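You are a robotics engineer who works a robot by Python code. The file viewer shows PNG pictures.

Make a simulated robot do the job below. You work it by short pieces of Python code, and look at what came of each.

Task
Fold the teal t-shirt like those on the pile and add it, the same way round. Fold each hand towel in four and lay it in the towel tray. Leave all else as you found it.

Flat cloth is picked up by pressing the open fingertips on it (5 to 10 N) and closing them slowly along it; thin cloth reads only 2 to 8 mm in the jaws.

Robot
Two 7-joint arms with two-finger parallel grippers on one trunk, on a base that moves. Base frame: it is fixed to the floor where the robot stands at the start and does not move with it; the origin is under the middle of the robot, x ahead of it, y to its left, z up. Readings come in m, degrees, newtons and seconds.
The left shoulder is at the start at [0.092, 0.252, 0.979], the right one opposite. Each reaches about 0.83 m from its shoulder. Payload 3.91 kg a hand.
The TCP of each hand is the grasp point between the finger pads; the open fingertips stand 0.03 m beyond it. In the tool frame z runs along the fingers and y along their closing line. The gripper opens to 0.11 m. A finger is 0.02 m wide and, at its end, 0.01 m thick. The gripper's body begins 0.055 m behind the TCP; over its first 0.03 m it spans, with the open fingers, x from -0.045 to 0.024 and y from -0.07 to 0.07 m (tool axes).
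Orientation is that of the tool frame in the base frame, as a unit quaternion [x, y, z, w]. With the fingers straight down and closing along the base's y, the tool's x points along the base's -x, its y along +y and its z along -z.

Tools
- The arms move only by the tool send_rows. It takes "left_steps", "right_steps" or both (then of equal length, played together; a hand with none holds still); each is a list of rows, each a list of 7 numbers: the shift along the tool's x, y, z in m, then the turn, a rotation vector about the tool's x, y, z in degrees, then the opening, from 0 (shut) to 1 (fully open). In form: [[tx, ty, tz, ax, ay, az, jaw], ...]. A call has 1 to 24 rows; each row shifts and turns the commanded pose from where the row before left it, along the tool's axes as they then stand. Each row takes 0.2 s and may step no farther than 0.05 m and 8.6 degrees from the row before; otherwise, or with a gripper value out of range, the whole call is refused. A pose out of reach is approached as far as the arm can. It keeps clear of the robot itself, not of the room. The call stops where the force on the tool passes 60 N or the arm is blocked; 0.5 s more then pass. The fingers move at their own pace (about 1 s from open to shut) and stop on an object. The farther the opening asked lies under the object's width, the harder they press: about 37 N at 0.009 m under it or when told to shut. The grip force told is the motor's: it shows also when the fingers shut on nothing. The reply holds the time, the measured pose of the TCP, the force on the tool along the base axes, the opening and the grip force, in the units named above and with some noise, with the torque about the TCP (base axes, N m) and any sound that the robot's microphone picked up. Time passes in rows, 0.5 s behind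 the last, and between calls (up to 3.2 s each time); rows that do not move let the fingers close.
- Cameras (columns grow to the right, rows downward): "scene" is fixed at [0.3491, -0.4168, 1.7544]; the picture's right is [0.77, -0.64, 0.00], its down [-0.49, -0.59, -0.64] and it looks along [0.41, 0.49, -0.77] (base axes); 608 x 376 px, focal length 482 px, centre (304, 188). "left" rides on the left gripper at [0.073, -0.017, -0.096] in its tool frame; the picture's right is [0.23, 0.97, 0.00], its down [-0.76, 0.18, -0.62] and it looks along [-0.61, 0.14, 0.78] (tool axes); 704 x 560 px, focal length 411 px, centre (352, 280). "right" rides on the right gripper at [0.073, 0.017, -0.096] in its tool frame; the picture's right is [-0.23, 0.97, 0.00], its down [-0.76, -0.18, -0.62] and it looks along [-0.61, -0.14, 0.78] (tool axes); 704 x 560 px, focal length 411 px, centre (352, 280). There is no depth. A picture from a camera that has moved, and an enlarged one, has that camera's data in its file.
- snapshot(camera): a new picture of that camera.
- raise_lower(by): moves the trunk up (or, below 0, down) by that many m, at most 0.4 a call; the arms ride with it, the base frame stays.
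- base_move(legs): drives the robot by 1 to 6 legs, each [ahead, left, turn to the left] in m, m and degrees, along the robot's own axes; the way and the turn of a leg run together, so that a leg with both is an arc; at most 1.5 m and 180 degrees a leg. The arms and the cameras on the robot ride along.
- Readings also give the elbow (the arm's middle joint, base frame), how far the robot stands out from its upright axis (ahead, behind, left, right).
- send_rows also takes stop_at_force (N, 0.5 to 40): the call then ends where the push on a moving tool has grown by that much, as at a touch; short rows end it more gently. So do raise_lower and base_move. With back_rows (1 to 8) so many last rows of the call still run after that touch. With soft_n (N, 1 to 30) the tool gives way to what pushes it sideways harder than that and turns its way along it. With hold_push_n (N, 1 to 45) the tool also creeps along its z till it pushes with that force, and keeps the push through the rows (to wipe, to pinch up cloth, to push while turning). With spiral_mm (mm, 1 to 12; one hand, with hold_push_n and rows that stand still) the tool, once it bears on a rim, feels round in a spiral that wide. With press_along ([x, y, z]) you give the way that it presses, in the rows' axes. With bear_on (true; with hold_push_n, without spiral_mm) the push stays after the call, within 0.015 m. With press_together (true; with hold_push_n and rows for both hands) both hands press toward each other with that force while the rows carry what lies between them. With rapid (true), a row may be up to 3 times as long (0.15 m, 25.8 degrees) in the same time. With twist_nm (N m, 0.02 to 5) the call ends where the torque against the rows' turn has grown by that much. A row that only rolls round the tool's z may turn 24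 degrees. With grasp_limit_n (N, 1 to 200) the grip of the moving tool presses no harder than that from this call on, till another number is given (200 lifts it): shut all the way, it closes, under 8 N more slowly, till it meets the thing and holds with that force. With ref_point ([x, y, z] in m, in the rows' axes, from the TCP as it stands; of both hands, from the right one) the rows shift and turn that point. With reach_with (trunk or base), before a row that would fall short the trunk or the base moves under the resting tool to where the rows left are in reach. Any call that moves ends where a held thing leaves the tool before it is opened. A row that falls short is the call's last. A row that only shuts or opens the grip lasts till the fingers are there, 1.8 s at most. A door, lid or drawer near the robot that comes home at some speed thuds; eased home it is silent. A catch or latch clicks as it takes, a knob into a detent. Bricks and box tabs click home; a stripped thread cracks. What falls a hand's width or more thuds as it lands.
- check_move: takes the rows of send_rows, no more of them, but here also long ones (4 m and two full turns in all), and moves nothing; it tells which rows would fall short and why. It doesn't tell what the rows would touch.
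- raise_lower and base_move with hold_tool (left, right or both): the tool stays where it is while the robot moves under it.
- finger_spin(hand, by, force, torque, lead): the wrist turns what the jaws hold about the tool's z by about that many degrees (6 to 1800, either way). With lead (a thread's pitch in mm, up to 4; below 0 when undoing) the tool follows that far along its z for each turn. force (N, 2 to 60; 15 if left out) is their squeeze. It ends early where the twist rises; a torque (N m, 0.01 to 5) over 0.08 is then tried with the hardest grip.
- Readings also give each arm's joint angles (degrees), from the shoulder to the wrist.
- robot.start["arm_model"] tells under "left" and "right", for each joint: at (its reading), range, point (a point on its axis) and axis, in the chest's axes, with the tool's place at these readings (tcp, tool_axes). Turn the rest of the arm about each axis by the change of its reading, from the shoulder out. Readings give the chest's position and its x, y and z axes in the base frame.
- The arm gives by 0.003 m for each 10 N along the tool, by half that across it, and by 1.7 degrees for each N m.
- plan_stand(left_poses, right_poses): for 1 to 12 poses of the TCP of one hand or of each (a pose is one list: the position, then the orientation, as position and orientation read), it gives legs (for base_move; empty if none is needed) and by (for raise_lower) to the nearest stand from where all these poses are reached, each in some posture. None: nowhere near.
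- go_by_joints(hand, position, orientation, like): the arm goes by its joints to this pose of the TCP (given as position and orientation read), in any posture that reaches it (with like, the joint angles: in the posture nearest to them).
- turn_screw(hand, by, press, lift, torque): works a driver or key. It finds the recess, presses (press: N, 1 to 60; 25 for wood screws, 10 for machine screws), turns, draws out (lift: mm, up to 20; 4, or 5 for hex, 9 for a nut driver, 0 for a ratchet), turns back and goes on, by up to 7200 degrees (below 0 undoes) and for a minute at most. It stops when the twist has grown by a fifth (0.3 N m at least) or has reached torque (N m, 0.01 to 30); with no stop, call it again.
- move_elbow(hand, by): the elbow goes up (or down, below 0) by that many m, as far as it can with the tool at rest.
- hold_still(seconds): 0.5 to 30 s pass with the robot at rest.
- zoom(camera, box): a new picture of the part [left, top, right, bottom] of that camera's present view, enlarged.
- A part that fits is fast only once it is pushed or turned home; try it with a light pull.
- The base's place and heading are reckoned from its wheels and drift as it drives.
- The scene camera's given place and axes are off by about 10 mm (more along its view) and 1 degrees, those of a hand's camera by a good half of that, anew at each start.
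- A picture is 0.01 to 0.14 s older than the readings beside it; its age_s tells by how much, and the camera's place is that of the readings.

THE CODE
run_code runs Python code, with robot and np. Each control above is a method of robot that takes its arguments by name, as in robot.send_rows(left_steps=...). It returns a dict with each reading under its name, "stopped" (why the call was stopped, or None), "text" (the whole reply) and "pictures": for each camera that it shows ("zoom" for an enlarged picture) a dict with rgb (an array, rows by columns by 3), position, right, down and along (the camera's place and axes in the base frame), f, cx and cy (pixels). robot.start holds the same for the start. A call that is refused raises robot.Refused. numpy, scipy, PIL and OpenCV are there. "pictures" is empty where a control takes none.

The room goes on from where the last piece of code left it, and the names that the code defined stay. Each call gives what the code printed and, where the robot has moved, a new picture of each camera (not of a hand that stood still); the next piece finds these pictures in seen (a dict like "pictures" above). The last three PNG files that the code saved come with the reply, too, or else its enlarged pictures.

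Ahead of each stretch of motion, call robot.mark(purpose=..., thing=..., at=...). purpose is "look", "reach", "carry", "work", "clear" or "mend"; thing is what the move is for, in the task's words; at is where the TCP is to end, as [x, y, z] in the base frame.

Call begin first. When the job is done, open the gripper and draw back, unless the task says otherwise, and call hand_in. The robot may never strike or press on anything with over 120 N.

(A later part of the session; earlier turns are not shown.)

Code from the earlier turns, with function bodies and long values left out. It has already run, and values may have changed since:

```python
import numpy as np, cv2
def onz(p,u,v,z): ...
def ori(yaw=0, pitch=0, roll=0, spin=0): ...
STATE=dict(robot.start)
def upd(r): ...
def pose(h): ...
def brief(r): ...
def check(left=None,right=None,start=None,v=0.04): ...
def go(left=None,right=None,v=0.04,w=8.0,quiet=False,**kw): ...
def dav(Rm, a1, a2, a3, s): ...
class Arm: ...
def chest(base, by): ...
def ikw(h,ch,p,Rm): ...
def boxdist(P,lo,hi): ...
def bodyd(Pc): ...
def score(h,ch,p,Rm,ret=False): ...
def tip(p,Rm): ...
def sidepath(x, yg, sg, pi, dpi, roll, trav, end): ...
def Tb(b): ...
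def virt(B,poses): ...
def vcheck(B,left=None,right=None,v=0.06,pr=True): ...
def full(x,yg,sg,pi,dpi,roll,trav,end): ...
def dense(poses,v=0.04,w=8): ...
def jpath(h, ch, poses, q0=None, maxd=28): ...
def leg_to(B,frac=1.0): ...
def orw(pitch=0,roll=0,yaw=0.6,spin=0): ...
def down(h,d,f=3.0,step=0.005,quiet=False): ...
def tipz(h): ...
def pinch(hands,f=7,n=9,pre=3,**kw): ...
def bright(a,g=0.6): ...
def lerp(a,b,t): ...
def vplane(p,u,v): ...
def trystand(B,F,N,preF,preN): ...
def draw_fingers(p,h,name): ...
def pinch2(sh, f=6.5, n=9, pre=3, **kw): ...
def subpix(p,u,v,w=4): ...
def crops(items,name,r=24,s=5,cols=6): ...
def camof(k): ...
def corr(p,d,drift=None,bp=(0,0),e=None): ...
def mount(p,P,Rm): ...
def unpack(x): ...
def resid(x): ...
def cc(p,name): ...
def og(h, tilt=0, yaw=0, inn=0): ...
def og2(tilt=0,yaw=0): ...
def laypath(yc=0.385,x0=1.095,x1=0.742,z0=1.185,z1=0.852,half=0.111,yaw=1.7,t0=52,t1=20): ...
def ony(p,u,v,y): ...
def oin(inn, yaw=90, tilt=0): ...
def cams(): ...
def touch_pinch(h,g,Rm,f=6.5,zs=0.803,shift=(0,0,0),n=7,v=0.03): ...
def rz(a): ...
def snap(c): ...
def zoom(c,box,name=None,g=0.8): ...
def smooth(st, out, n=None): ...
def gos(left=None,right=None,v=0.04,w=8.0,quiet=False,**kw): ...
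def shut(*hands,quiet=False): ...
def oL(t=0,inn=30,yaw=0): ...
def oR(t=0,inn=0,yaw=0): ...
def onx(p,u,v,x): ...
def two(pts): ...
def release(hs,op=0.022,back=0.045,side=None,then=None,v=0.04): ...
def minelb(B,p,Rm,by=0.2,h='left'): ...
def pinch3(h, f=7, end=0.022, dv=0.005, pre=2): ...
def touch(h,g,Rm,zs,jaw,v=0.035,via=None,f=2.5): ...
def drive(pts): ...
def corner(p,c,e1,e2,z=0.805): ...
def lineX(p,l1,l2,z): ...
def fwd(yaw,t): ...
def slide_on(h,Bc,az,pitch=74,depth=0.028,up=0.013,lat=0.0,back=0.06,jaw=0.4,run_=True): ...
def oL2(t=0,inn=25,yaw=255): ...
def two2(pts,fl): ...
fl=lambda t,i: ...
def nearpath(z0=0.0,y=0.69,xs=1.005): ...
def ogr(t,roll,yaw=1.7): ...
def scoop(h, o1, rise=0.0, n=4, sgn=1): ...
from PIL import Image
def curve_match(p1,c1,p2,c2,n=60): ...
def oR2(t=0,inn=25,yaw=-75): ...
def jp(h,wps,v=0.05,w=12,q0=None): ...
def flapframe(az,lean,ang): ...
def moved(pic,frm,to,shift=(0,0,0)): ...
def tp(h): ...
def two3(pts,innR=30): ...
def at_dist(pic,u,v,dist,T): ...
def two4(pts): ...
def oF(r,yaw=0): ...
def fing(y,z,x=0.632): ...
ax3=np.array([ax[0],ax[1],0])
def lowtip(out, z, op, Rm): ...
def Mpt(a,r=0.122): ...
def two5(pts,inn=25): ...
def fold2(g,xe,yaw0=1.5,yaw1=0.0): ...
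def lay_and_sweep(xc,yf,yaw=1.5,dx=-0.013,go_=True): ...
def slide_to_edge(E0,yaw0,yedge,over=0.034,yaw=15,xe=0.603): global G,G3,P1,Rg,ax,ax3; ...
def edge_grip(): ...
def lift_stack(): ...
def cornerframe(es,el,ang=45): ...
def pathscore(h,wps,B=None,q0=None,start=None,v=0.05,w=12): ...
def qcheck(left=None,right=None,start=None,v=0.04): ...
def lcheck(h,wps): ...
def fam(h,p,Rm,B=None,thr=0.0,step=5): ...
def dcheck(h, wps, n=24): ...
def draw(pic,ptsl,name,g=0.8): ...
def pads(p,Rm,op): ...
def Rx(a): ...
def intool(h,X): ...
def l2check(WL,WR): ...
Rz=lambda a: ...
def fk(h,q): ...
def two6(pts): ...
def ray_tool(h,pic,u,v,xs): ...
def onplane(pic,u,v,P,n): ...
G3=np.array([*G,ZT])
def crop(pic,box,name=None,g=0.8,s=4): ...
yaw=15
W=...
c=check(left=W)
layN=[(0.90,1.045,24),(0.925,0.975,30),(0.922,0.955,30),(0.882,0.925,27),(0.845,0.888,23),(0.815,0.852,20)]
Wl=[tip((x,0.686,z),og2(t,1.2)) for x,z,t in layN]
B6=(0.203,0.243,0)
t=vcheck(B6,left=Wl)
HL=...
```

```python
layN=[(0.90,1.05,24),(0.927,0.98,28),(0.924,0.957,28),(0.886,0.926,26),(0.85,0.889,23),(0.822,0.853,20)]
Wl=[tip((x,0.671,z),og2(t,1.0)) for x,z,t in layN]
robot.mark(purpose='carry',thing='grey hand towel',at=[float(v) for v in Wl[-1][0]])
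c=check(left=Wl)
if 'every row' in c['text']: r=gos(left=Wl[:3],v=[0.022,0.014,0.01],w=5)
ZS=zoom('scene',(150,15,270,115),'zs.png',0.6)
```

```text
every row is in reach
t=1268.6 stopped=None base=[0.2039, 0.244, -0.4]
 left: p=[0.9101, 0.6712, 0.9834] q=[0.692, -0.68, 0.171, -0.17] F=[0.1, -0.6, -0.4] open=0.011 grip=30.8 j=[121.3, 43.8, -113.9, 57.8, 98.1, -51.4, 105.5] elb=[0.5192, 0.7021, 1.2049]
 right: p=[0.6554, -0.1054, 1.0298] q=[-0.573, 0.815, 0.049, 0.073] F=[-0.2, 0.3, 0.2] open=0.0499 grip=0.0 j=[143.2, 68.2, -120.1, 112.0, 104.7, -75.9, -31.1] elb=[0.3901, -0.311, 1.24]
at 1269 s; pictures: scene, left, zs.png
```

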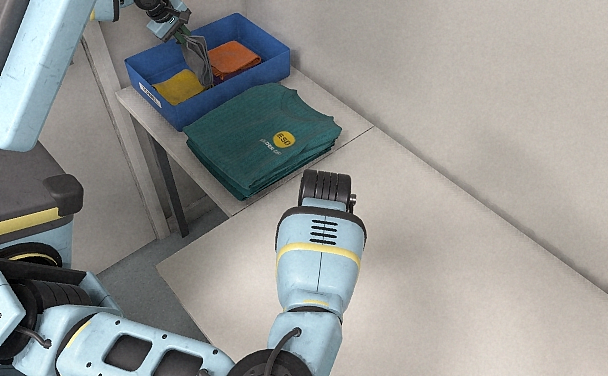

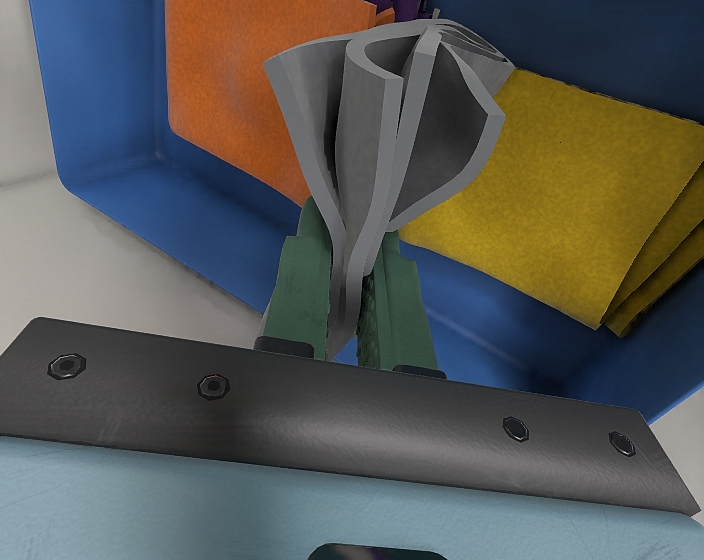

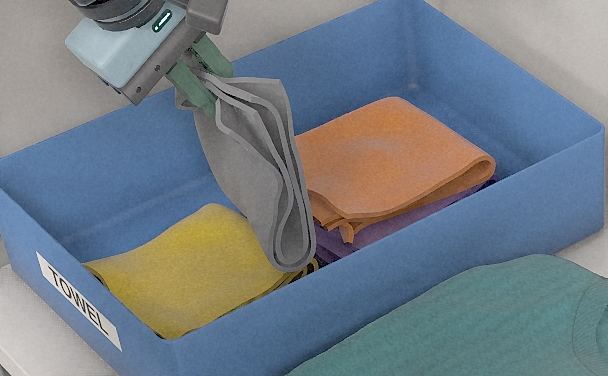

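```python
HL=cams()['left']
ZL=zoom('left',(400,0,580,140),'zl.png',0.6)
ZS=zoom('scene',(185,50,235,100),'zs.png',0.55)
for z in (0.825,0.832,0.84): print(onz(HL,515,67,z),onz(HL,445,22,z))
print(onz(HL,404,241,0.825),onz(HL,600,328,0.82),onz(HL,620,336,0.81),onz(HL,390,12,0.83),onz(HL,377,5,0.85),onz(HL,650,425,0.895),onz(HL,704,388,0.895))
```

```text
[0.905 0.618 0.825] [0.95  0.609 0.825]
[0.905 0.617 0.832] [0.948 0.609 0.832]
[0.904 0.616 0.84 ] [0.946 0.608 0.84 ]
[0.927 0.742 0.825] [0.786 0.739 0.82 ] [0.77  0.743 0.81 ] [0.981 0.613 0.83 ] [0.98 0.61 0.85] [0.765 0.734 0.895] [0.763 0.701 0.895]
at 1271 s; pictures: zl.png, zs.png
```

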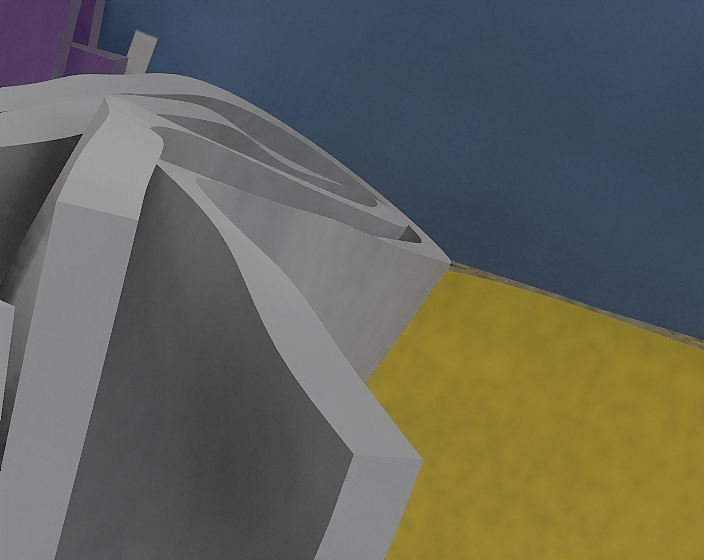

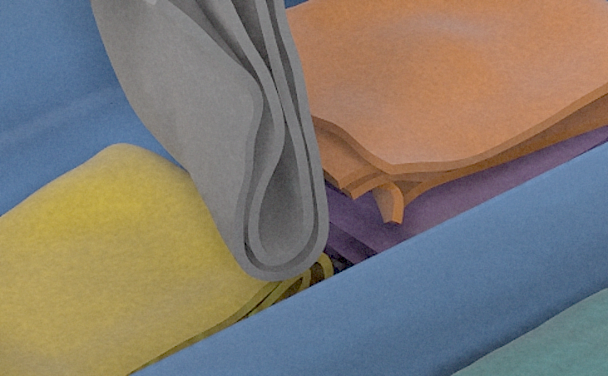

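```python
layN=[(0.932,0.974,29),(0.952,0.972,30),(0.950,0.953,30)]
Wl=[tip((x,0.671,z),og2(t,1.0)) for x,z,t in layN]
c=check(left=Wl)
if 'every row' in c['text']: r=gos(left=Wl,v=0.008,w=4)
ZS=zoom('scene',(175,40,245,100),'zs.png',0.55)
```

```text
every row is in reach
t=1274.1 stopped=None base=[0.2039, 0.244, -0.4]
 left: p=[0.9347, 0.6709, 0.9788] q=[0.689, -0.677, 0.179, -0.187] F=[0.1, -0.2, -0.1] open=0.011 grip=30.7 j=[118.7, 39.2, -113.4, 49.3, 100.3, -49.1, 101.7] elb=[0.5359, 0.68, 1.1948]
 right: p=[0.6554, -0.1053, 1.0298] q=[-0.573, 0.815, 0.049, 0.073] F=[-0.2, 0.0, 0.2] open=0.0499 grip=0.1 j=[143.2, 68.2, -120.2, 112.0, 104.7, -75.9, -31.1] elb=[0.3901, -0.311, 1.24]
at 1274 s; pictures: scene, left, zs.png
```

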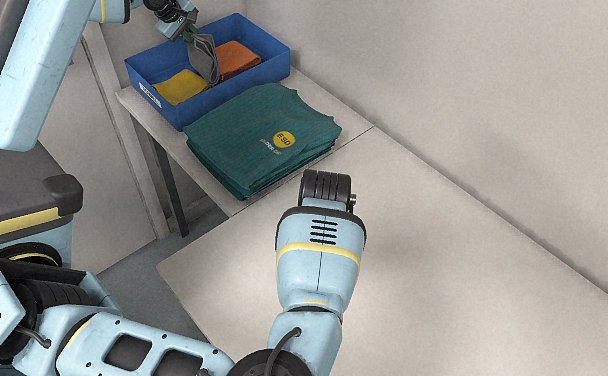

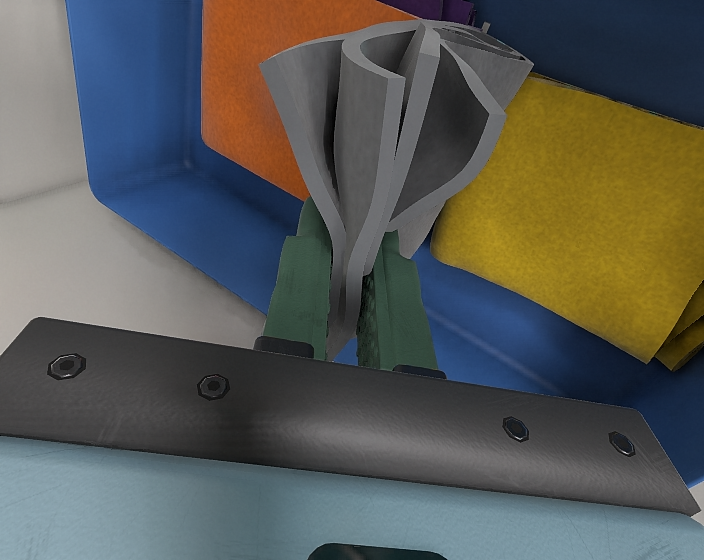

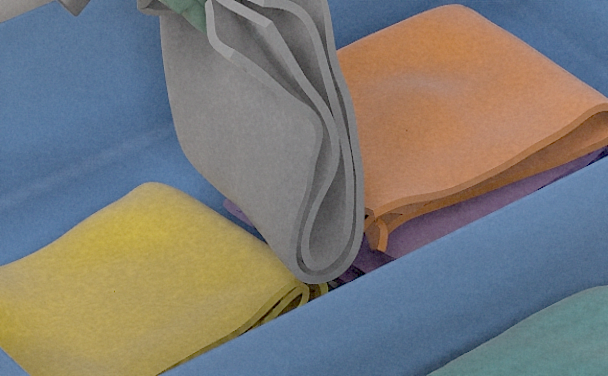

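```python
layN=[(0.914,0.929,28),(0.868,0.893,24),(0.827,0.858,20)]
Wl=[tip((x,0.671,z),og2(t,1.0)) for x,z,t in layN]
c=check(left=Wl)
if 'every row' in c['text']:
    r=gos(left=Wl[:2],v=0.013,w=4,quiet=True); r=go(left=Wl[2:],v=0.005,w=3,stop_at_force=5)
ZS=zoom('scene',(140,40,240,115),'zs.png',0.55)
```

```text
every row is in reach
t=1279.7 stopped=None base=[0.2039, 0.244, -0.4]
 left: p=[0.8175, 0.6712, 0.8868] q=[0.702, -0.691, 0.122, -0.123] F=[0.4, -0.3, 0.0] open=0.011 grip=30.6 j=[119.4, 53.8, -121.5, 77.9, 90.3, -47.4, 117.5] elb=[0.4791, 0.7449, 1.1871]
 right: p=[0.6552, -0.1053, 1.0298] q=[-0.573, 0.815, 0.049, 0.073] F=[-0.2, 0.1, 0.1] open=0.0499 grip=0.1 j=[143.3, 68.2, -120.1, 112.0, 104.7, -76.0, -31.1] elb=[0.3901, -0.311, 1.24]
at 1280 s; pictures: scene, left, zs.png
```

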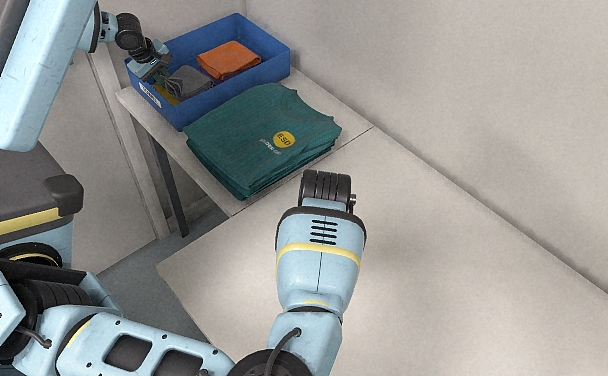

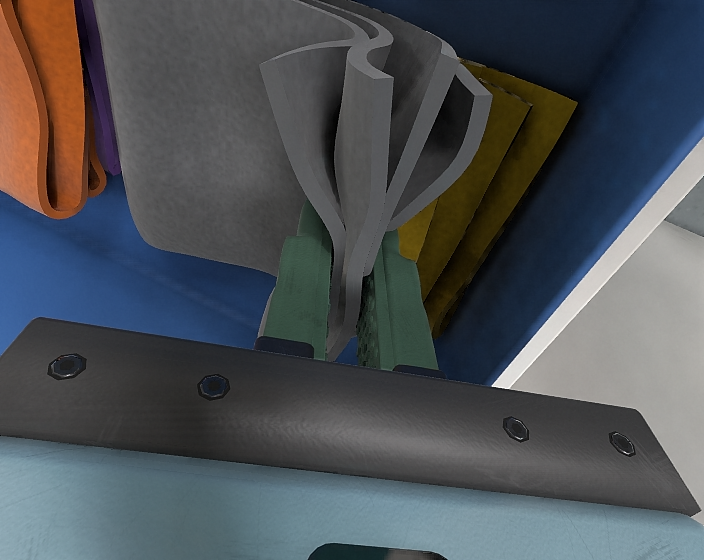

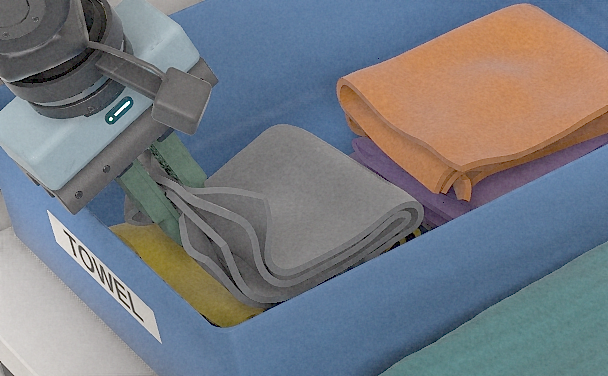

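```python
p,Rm=pose('left'); T=tp('left'); y=Rm[:,1]*np.sign(Rm[2,1]); op=0.03
T1=T+y*0.004
W=[tip(T1,Rm)+(op/0.11,)]*3+[tip(T1+[-0.013,0,0.014],og2(18,1.0))+(op/0.11,),tip((0.806,0.671,0.905),og2(16,1.0))+(op/0.11,),tip((0.80,0.665,0.95),og2(12,1.0))+(op/0.11,)]
robot.mark(purpose='clear',thing='grey hand towel',at=[float(v) for v in W[-1][0]])
c=check(left=W)
if 'every row' in c['text']: r=go(left=W,v=[0.02,0.02,0.02,0.006,0.008,0.015],w=3)
ZS=zoom('scene',(140,40,240,115),'zs.png',0.55)
```

```text
every row is in reach
t=1283.6 stopped=None base=[0.2039, 0.244, -0.4]
 left: p=[0.7943, 0.6643, 0.9797] q=[0.709, -0.698, 0.07, -0.073] F=[0.2, -0.2, 0.1] open=0.0299 grip=0.0 j=[132.0, 54.9, -122.1, 81.4, 98.6, -65.5, 114.6] elb=[0.467, 0.749, 1.233]
 right: p=[0.6553, -0.1055, 1.0299] q=[-0.573, 0.815, 0.049, 0.073] F=[-0.1, 0.3, 0.0] open=0.0499 grip=0.0 j=[143.3, 68.2, -120.1, 112.0, 104.7, -76.0, -31.1] elb=[0.3901, -0.311, 1.24]
at 1284 s; pictures: scene, left, zs.png
```

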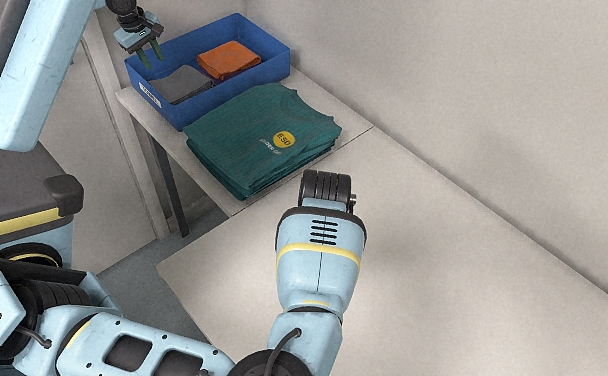

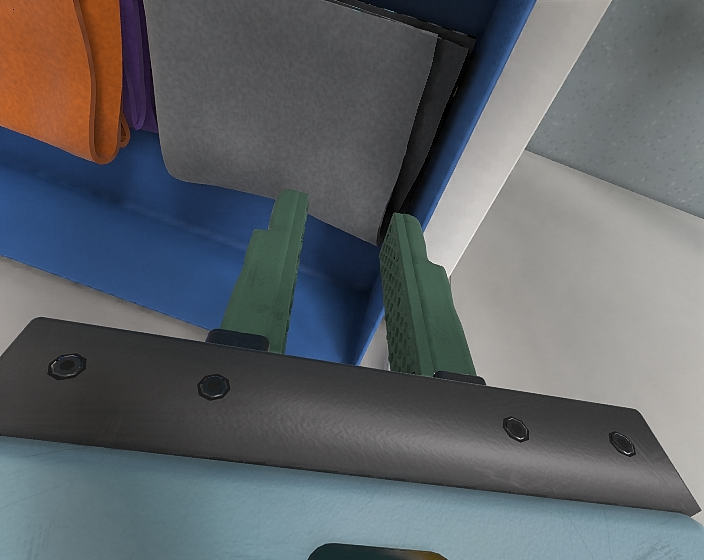

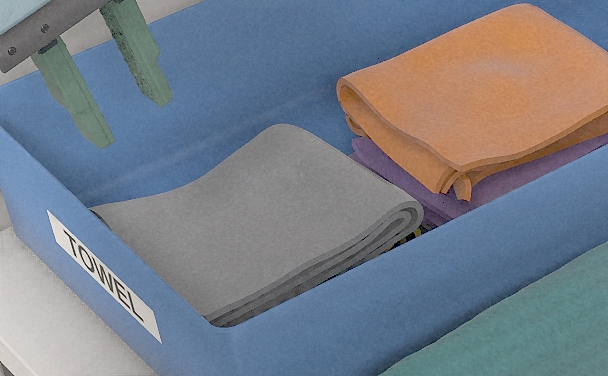

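```python
ZL=zoom('left',(340,0,540,260),'zl.png',0.45)
HL=cams()['left']
for nm,(u,v),z in [('top near',(438,36),0.84),('2nd',(468,49),0.832),('3rd',(476,39),0.825),('far',(377,245),0.84),('fold far',(170,175),0.845),('fold',(143,0),0.845)]: print(nm,onz(HL,u,v,z))
W=[tip((0.80,0.56,1.09),og2(22,1.0))+(0.7,)]
robot.mark(purpose='clear',thing='grey hand towel',at=[float(v) for v in W[-1][0]])
c=check(left=W)
if 'every row' in c['text']: r=gos(left=W,v=0.03,w=4)
ZS=zoom('scene',(110,5,350,210),'zs.png',0.6)
```

```text
top near [0.789 0.608 0.84 ]
2nd [0.772 0.61  0.832]
3rd [0.77  0.605 0.825]
far [0.784 0.736 0.84 ]
fold far [0.932 0.732 0.845]
fold [0.945 0.634 0.845]
every row is in reach
t=1286.2 stopped=None base=[0.2039, 0.244, -0.4]
 left: p=[0.7879, 0.5594, 1.1176] q=[0.7, -0.687, 0.136, -0.137] F=[0.2, -0.4, 0.0] open=0.0781 grip=0.1 j=[145.0, 51.2, -115.8, 95.5, 94.7, -72.0, 133.5] elb=[0.462, 0.7339, 1.29]
 right: p=[0.6553, -0.1055, 1.0298] q=[-0.573, 0.815, 0.049, 0.073] F=[-0.3, 0.1, 0.0] open=0.0499 grip=0.0 j=[143.2, 68.2, -120.2, 112.0, 104.7, -75.9, -31.1] elb=[0.3901, -0.311, 1.24]
at 1286 s; pictures: scene, left, zl.png, zs.png
```

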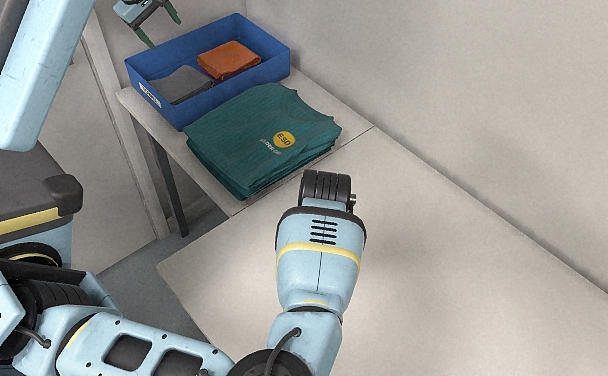

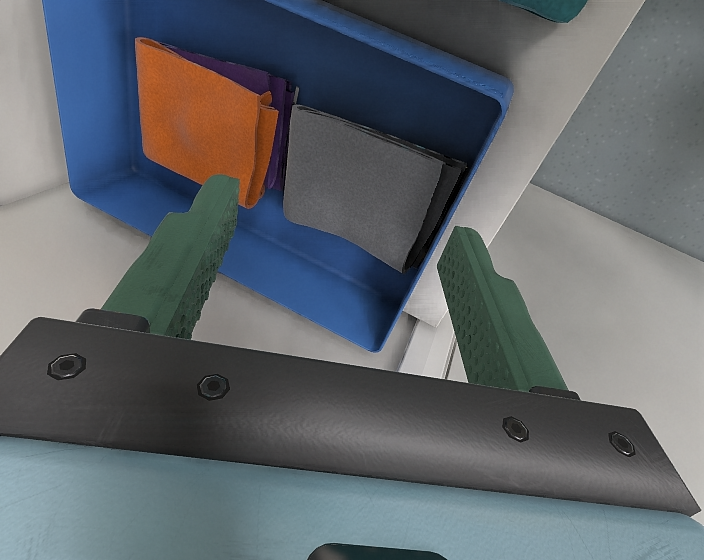

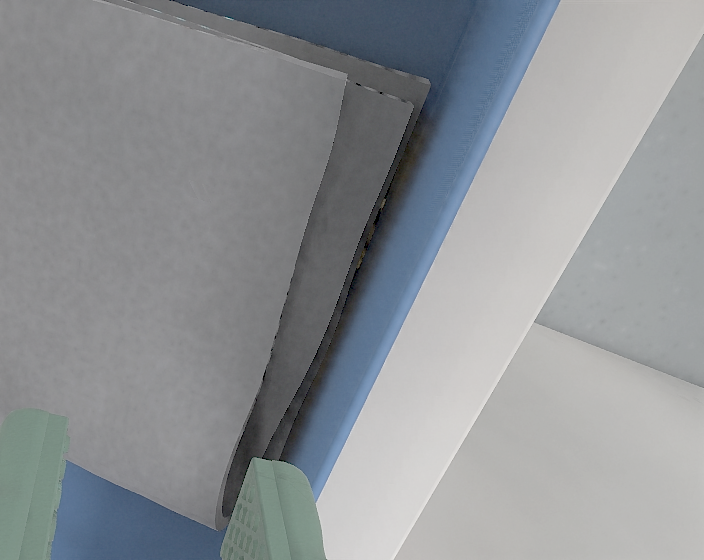

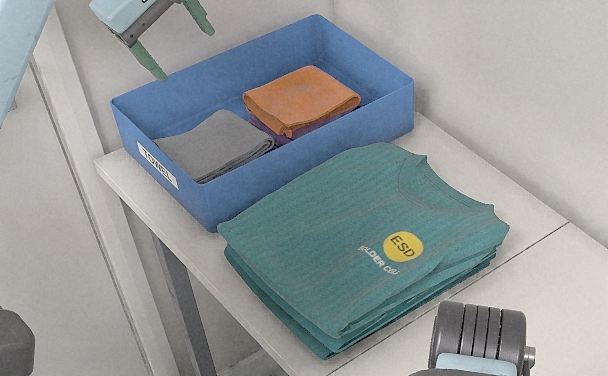

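```python
S0=robot.start['pictures']['scene']['rgb']; S1=robot.snapshot(camera='scene')['pictures']['scene']['rgb']
Image.fromarray(np.vstack([S0,S1])).resize((912,1128)).save('cmp.png')
ZL=zoom('left',(110,10,500,300),'zl.png',0.55)
ZP=zoom('scene',(170,70,360,210),'zp.png',0.65)
print(STATE['left_opening'],STATE['right_opening'],tp('left'),tp('right'))
```

```text
0.0781 0.0499 [0.799 0.56  1.09 ] [ 0.657 -0.101  1.   ]
at 1286 s; pictures: cmp.png, zl.png, zp.png
```

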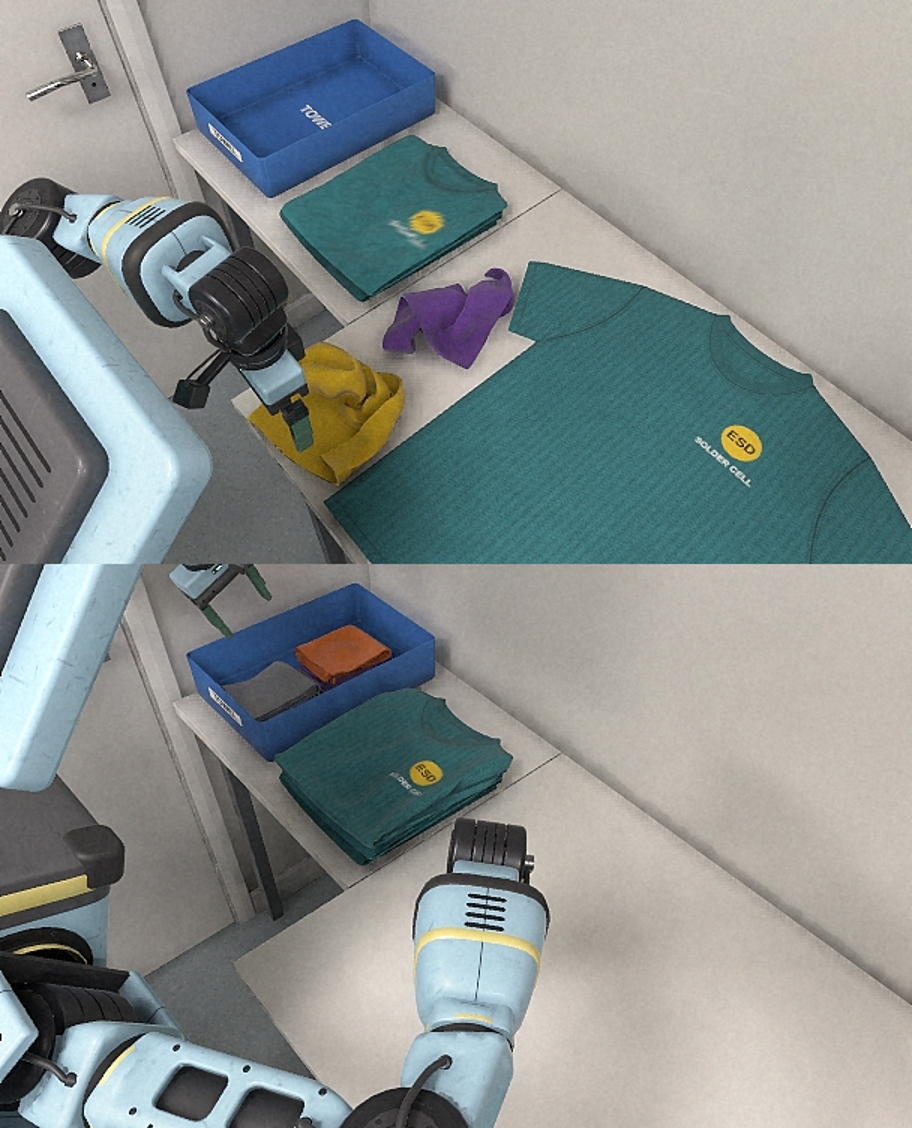

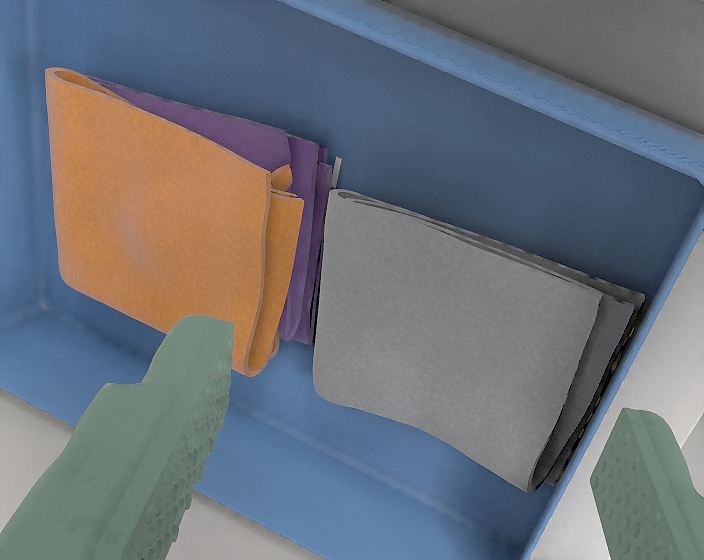

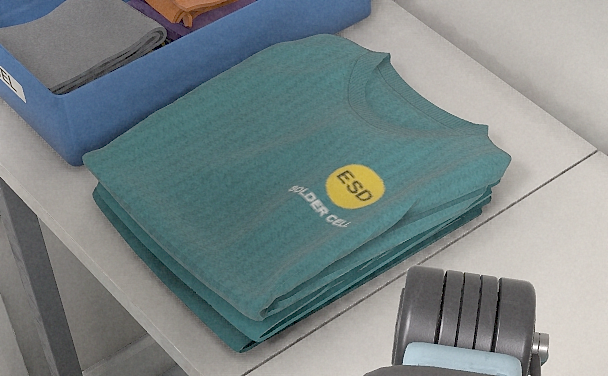

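Request:
hand_in()

```text
Handed in.
```

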